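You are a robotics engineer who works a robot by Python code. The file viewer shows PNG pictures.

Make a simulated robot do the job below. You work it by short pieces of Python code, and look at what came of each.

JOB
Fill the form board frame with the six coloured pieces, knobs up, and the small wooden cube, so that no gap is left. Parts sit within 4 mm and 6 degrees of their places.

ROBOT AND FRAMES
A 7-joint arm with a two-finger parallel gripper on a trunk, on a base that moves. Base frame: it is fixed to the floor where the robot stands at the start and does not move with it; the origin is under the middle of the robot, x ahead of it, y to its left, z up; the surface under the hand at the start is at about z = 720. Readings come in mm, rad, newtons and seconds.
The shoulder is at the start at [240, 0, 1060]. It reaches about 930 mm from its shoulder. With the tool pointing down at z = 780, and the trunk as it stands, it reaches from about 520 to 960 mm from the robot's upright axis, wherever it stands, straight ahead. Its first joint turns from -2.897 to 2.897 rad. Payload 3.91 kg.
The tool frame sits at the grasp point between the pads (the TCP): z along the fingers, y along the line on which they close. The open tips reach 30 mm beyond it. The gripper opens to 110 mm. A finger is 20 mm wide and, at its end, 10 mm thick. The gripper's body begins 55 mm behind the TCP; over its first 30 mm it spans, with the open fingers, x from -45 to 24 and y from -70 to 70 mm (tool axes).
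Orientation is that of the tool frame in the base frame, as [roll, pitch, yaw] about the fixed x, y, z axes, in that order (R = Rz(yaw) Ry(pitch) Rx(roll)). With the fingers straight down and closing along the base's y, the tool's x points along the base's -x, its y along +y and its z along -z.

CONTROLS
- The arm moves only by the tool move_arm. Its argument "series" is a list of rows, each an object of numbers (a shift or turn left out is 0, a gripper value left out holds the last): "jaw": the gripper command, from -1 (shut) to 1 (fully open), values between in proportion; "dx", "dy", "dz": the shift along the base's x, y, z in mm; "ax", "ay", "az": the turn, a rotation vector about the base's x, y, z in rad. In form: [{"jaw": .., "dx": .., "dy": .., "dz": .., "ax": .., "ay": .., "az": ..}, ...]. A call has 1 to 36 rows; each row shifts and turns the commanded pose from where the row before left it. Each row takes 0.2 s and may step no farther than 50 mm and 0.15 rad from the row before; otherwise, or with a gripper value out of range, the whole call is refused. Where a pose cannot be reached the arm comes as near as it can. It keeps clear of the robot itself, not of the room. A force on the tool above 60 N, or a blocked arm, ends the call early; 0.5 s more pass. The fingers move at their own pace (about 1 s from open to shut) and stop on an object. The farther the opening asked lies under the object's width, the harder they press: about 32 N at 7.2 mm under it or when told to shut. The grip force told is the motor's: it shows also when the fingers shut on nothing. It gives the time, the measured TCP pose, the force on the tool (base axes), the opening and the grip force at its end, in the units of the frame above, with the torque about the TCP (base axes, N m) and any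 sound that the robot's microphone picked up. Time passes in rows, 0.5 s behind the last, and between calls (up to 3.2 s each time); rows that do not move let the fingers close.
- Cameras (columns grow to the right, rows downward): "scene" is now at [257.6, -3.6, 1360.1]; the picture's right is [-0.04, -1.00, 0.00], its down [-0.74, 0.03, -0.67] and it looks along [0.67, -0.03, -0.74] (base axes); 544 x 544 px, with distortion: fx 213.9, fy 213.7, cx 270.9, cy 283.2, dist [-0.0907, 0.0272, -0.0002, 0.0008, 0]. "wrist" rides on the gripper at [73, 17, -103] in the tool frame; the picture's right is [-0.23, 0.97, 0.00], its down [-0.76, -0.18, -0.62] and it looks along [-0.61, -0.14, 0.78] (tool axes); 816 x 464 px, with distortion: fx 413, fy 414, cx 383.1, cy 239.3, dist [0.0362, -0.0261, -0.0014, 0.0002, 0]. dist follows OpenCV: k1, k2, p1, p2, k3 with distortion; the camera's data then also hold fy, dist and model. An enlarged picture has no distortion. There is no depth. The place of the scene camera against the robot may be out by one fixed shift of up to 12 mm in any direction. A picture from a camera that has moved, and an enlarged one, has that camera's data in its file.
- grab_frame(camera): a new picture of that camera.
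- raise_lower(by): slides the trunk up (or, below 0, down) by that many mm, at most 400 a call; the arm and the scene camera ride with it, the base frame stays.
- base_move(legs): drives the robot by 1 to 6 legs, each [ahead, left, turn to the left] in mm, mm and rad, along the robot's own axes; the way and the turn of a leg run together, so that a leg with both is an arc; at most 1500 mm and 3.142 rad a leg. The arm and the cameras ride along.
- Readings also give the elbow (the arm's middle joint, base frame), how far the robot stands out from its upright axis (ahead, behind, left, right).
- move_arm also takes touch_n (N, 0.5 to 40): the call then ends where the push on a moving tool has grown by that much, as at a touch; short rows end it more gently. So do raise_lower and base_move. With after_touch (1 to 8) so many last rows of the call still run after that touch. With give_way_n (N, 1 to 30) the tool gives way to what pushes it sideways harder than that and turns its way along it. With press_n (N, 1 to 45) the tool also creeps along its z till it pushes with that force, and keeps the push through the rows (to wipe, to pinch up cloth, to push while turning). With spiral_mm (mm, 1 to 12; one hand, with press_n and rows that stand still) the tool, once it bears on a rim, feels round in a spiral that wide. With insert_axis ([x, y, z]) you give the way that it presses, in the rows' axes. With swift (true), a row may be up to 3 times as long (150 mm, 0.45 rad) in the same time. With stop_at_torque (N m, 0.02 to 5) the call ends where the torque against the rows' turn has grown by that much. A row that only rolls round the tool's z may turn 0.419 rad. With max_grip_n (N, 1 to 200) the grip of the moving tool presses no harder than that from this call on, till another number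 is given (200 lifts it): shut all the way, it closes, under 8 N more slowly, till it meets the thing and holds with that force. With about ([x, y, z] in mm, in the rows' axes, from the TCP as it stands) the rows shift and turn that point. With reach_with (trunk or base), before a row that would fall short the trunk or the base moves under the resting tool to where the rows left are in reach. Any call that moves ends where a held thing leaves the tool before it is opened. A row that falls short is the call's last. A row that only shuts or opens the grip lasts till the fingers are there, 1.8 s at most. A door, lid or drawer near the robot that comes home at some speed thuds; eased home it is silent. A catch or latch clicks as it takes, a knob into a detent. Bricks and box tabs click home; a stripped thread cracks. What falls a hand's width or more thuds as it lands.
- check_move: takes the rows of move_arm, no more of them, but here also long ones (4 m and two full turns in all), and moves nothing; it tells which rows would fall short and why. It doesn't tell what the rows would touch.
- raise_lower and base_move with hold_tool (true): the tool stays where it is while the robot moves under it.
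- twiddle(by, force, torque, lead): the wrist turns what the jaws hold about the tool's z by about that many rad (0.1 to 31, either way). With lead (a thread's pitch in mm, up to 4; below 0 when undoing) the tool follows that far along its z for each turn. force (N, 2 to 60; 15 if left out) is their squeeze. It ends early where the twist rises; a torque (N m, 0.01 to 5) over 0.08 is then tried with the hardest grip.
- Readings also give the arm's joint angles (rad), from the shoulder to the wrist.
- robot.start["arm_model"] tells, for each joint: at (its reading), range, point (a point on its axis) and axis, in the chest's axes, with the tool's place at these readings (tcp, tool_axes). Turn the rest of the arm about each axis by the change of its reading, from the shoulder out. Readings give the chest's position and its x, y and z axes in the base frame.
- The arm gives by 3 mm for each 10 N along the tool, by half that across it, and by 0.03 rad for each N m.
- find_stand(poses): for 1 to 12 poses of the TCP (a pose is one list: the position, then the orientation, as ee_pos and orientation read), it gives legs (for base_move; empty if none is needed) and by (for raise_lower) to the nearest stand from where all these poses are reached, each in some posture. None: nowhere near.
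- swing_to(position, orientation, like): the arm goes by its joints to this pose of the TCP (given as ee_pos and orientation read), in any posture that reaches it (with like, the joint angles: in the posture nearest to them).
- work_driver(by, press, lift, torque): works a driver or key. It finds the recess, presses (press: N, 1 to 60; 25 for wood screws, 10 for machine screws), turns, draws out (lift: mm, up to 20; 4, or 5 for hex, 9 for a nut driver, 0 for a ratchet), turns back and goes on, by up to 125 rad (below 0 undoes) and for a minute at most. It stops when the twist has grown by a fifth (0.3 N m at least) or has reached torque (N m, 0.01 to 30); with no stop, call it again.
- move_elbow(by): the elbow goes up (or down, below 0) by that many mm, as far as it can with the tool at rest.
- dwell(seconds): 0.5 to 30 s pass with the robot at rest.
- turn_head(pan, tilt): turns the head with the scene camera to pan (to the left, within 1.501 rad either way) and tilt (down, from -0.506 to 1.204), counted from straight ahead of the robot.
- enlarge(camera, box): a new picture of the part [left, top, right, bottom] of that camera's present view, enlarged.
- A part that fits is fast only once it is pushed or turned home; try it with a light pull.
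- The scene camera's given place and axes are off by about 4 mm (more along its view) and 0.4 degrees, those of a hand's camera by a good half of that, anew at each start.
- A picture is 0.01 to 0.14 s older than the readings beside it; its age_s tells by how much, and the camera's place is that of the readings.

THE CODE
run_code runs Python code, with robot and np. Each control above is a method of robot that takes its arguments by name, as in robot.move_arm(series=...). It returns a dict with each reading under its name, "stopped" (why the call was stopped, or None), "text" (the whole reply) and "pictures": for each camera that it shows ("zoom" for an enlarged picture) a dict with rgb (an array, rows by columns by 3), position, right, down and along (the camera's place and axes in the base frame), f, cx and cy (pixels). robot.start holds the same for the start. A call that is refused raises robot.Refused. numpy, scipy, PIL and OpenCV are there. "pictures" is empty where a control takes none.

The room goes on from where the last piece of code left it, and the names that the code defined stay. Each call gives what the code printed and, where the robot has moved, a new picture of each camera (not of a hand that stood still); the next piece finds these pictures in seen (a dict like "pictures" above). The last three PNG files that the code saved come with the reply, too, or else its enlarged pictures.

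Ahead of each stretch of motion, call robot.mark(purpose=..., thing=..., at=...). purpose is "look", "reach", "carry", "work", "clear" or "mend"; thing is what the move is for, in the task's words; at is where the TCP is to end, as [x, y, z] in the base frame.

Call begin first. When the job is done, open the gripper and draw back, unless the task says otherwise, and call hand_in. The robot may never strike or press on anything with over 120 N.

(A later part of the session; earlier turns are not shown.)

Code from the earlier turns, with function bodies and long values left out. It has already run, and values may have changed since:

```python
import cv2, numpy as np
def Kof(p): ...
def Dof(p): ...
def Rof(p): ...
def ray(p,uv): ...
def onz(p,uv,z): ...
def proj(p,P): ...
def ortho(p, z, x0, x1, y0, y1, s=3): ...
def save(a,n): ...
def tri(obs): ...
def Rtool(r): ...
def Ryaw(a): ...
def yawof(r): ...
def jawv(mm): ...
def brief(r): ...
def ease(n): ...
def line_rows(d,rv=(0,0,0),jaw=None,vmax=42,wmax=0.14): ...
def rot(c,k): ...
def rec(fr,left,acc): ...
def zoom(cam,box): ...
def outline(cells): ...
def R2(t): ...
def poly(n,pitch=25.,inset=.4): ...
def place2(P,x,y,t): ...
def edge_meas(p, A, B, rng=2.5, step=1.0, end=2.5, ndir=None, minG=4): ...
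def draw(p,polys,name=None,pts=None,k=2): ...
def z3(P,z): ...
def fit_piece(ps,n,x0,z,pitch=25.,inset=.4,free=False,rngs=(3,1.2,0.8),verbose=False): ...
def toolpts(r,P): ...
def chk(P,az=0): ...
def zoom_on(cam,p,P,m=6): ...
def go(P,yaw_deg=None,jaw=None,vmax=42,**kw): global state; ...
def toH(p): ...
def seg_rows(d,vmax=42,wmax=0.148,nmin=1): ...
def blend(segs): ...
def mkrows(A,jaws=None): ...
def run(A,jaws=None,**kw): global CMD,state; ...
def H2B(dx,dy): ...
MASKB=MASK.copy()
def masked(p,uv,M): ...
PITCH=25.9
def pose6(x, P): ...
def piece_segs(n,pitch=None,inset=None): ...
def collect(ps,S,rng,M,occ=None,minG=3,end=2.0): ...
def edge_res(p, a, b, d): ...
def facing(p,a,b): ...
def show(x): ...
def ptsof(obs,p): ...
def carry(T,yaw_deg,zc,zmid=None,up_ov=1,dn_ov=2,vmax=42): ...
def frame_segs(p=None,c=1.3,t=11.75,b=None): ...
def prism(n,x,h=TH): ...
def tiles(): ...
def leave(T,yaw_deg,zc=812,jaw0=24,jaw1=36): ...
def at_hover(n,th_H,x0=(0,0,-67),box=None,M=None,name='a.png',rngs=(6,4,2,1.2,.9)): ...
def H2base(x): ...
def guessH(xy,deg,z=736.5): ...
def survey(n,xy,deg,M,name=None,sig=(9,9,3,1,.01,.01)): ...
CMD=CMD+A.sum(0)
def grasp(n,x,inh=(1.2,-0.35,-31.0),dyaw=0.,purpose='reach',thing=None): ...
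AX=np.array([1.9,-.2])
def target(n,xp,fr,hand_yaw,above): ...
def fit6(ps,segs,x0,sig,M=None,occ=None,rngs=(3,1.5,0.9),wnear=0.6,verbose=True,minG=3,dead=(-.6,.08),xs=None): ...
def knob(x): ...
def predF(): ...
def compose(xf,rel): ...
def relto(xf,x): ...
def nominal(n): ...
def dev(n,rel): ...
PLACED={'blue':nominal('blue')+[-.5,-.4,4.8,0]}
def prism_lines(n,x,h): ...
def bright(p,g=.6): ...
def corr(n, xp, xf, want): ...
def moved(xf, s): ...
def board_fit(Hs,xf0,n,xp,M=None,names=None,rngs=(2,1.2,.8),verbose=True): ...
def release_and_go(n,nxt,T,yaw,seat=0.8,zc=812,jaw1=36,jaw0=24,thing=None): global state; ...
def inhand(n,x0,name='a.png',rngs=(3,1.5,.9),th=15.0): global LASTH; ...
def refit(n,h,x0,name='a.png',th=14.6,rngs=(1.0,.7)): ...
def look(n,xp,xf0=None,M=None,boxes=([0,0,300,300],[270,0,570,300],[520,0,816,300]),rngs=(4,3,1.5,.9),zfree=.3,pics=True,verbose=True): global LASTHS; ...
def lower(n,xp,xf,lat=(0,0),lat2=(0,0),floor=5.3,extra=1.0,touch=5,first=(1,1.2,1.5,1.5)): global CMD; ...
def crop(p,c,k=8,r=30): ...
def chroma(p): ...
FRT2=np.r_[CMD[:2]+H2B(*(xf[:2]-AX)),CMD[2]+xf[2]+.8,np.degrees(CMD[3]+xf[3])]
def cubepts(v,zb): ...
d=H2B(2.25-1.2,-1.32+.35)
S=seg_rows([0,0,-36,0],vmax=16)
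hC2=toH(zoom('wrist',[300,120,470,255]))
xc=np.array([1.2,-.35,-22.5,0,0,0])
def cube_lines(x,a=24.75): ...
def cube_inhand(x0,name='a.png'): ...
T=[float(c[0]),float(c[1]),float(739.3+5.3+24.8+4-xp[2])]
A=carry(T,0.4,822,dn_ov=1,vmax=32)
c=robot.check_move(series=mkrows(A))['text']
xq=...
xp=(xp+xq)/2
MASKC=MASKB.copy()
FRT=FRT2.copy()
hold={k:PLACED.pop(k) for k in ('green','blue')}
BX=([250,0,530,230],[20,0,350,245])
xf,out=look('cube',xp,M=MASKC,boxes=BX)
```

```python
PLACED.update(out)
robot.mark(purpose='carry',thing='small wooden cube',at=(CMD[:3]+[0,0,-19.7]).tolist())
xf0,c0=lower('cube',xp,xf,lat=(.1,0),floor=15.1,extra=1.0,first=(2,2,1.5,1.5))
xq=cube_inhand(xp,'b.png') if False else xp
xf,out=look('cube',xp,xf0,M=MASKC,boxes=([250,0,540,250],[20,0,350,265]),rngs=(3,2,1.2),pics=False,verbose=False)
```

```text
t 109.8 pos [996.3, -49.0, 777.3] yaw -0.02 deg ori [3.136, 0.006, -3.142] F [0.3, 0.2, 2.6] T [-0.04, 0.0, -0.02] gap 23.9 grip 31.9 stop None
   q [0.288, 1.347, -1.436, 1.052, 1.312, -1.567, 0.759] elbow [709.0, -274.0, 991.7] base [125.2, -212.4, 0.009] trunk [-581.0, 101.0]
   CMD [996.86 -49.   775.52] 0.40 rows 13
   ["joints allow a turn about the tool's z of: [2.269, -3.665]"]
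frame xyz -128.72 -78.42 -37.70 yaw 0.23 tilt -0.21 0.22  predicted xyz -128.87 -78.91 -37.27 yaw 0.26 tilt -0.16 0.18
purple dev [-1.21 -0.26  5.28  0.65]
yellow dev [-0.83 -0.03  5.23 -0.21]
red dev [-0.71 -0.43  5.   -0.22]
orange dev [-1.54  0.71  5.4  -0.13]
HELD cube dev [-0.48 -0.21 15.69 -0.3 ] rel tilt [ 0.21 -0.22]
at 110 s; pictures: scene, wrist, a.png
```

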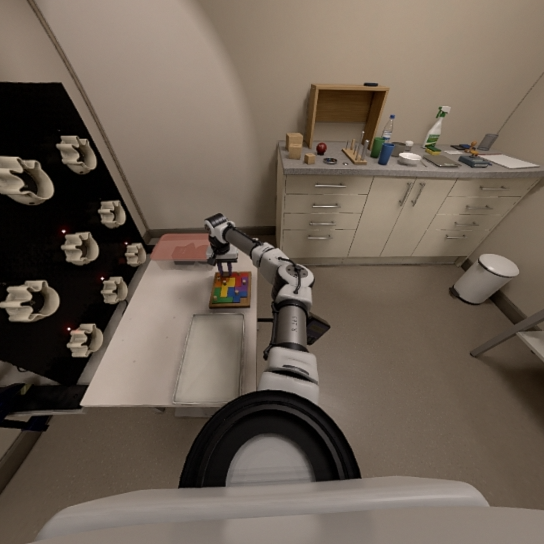

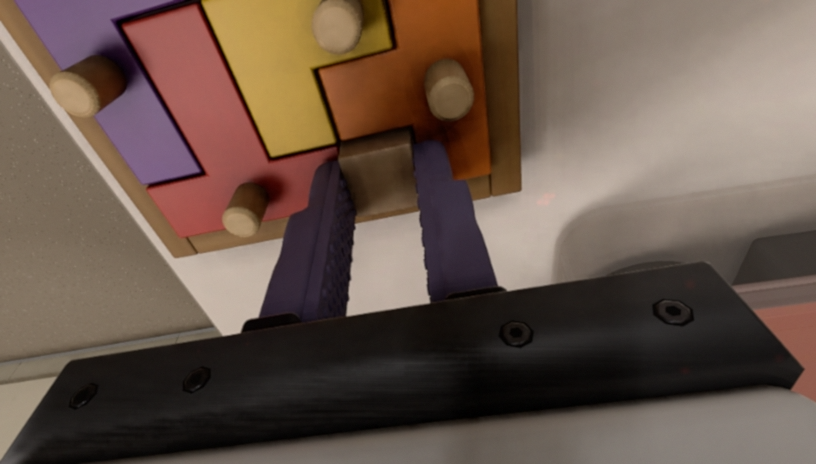

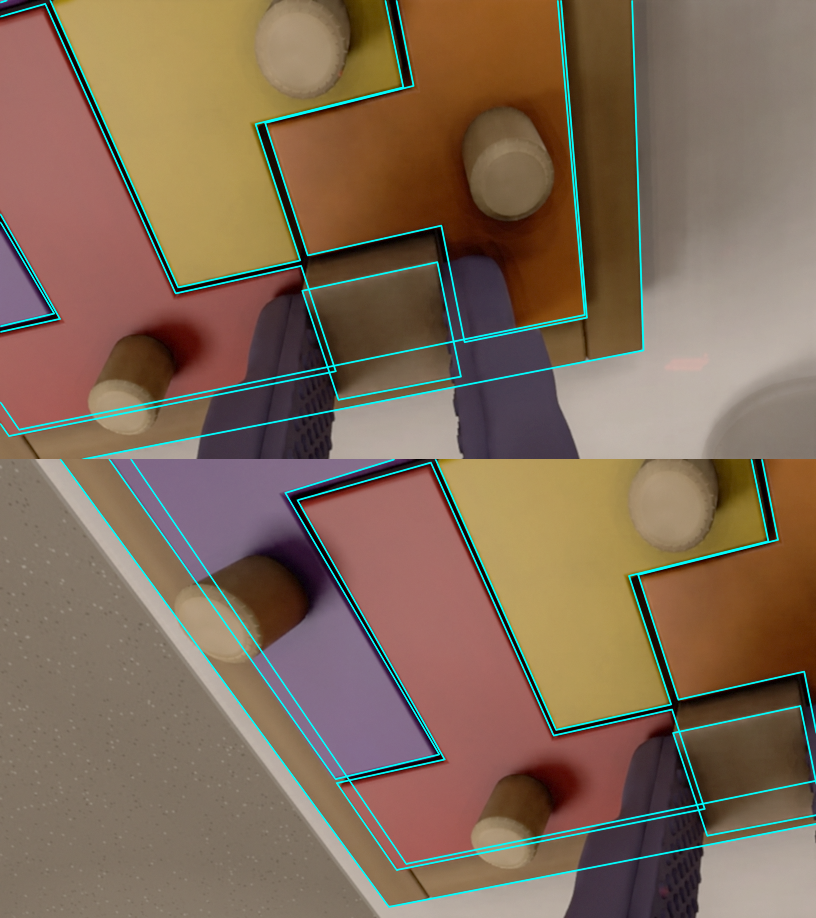

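```python
T=np.array([850,-60,930.])
robot.mark(purpose='clear',thing='small wooden cube',at=T.tolist())
run([[0,0,0,0]],{0:35})
up=seg_rows([0,0,50,0],vmax=22); back=seg_rows([T[0]-CMD[0],T[1]-CMD[1],T[2]-CMD[2]-50,0],vmax=36)
A=blend([(up,0),(back,1)])
c=robot.check_move(series=mkrows(A))['text']; print(len(A),c)
if c.startswith('every'): run(A,{4:110})
```

```text
t 110.6 pos [996.5, -49.7, 776.5] yaw -0.03 deg ori [3.135, -0.005, 3.141] F [0.0, 0.2, 0.5] T [-0.02, 0.01, -0.03] gap 34.8 grip 0.1 stop None
   q [0.281, 1.346, -1.435, 1.04, 1.318, -1.573, 0.752] elbow [713.5, -269.0, 990.5] base [125.2, -212.4, 0.009] trunk [-581.0, 101.0]
   CMD [996.86 -49.   775.52] 0.40 rows 1
   ['mean force: [0.28, 0.21, 1.07]', "joints allow a turn about the tool's z of: [2.269, -3.665]"]
10 every row is in reach
t 113.1 pos [851.6, -59.1, 929.4] yaw -0.03 deg ori [3.134, -0.002, 3.141] F [-0.1, -0.9, -1.1] T [0.01, 0.0, 0.01] gap 109.8 grip 0.0 stop None
   q [0.578, 1.564, -1.374, 1.749, 1.604, -1.759, 1.183] elbow [683.5, -373.6, 1067.1] base [125.2, -212.4, 0.009] trunk [-575.0, 107.0]
   CMD [850. -60. 930.] 0.40 rows 10
   ["joints allow a turn about the tool's z of: [1.745, -4.189]"]
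at 113 s; pictures: scene, wrist
```

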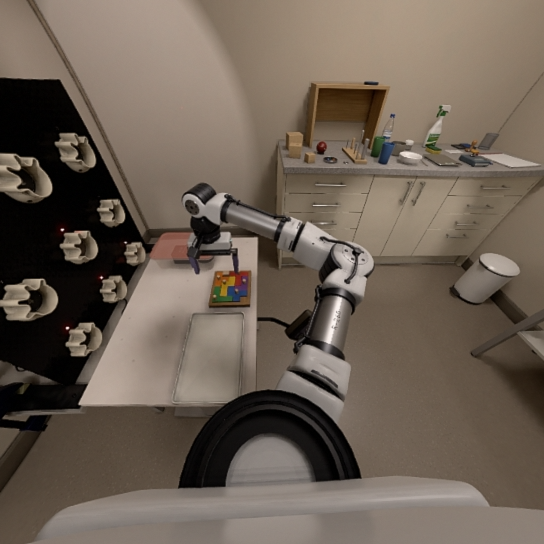

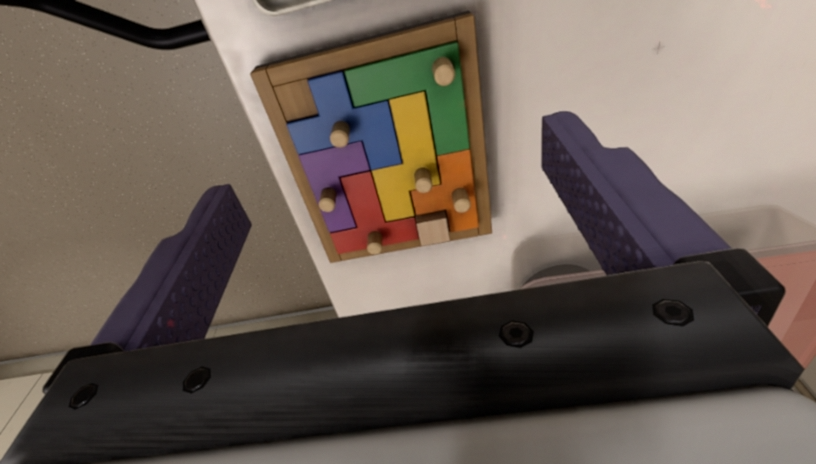

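```python
PLACED.update(hold)
xf,out=look(None,None,M=MASKB,boxes=([240,0,505,150],[265,125,510,275]),rngs=(5,3,1.5,.9),zfree=2,pics=False,verbose=False)
hA=toH(zoom('wrist',[235,5,510,275]))
hQ=toH(zoom('wrist',[385,190,485,260]))
x0=compose(xf,nominal('cube')+[-.5,-.2,15.4,0])
x,S,o=fit6([hQ],piece_segs('cube',inset=.55),x0,[3,3,.4,.05,.001,.001],None,rngs=(1.5,1.),minG=2); print('cube dev',dev('cube',relto(xf,x)))
sZ=zoom('scene',[186,245,276,335])
save(np.hstack([cv2.resize(bright(hA,.8)['rgb'],(967,544)),bright(sZ,.8)['rgb']]),'b.png')
```

```text
frame xyz 19.16 -68.33 -193.49 yaw 0.15 tilt -0.30 0.10  predicted xyz 17.91 -68.21 -190.70 yaw 0.07 tilt 0.00 0.00
purple dev [-1.88 -0.18  6.12  0.01]
yellow dev [-1.7   0.06  6.1  -0.03]
red dev [-1.08 -0.04  5.81  0.  ]
orange dev [-1.94  0.88  5.74  0.04]
green dev [-1.39  0.98  6.69 -0.34]
blue dev [-1.89  0.35  7.36 -0.72]
    [(0, 's', 32, 0.06), (1, 's', 32, 0.0), (2, 's', 32, 0.41), (3, 'n', 32, 0.67)]
cube dev [ 0.11 -0.05 15.49  0.13]
at 113 s; pictures: a.png, b.png
```

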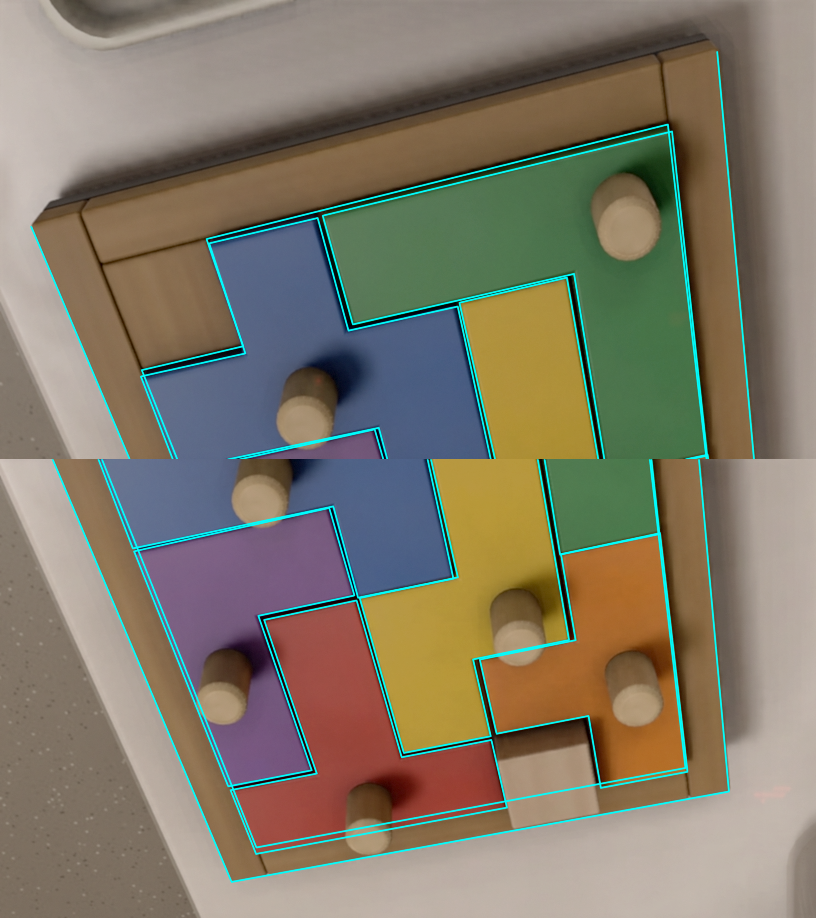

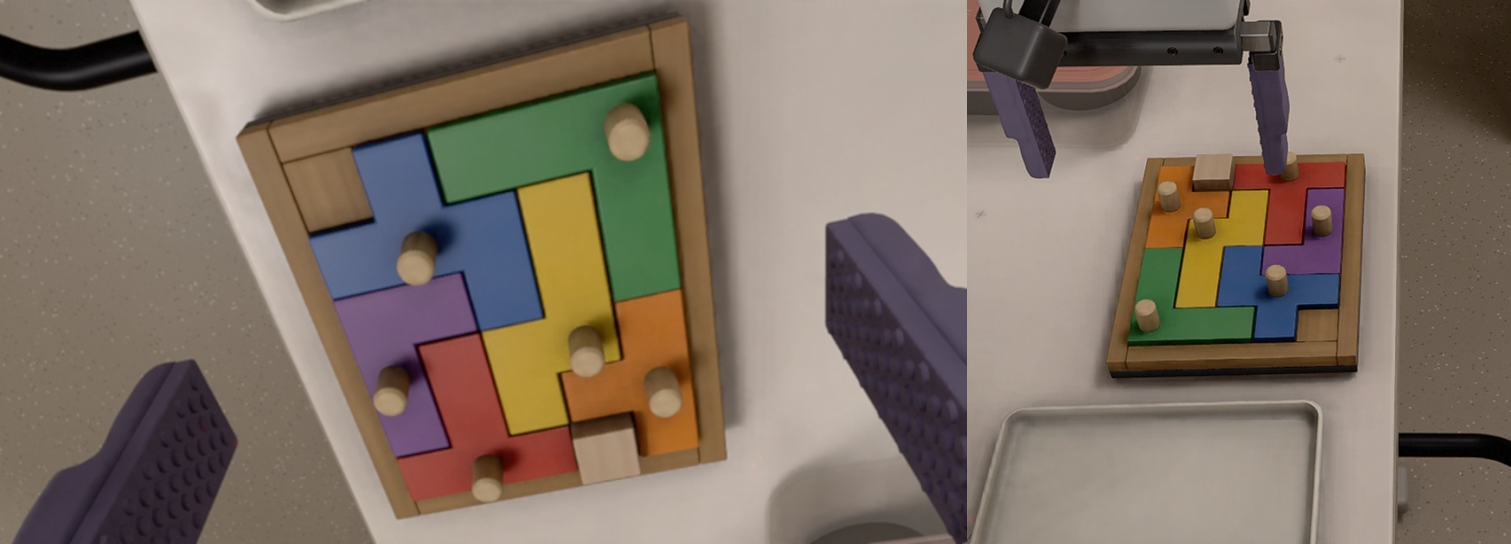

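Request:
hand_in()

```text
Handed in.
```

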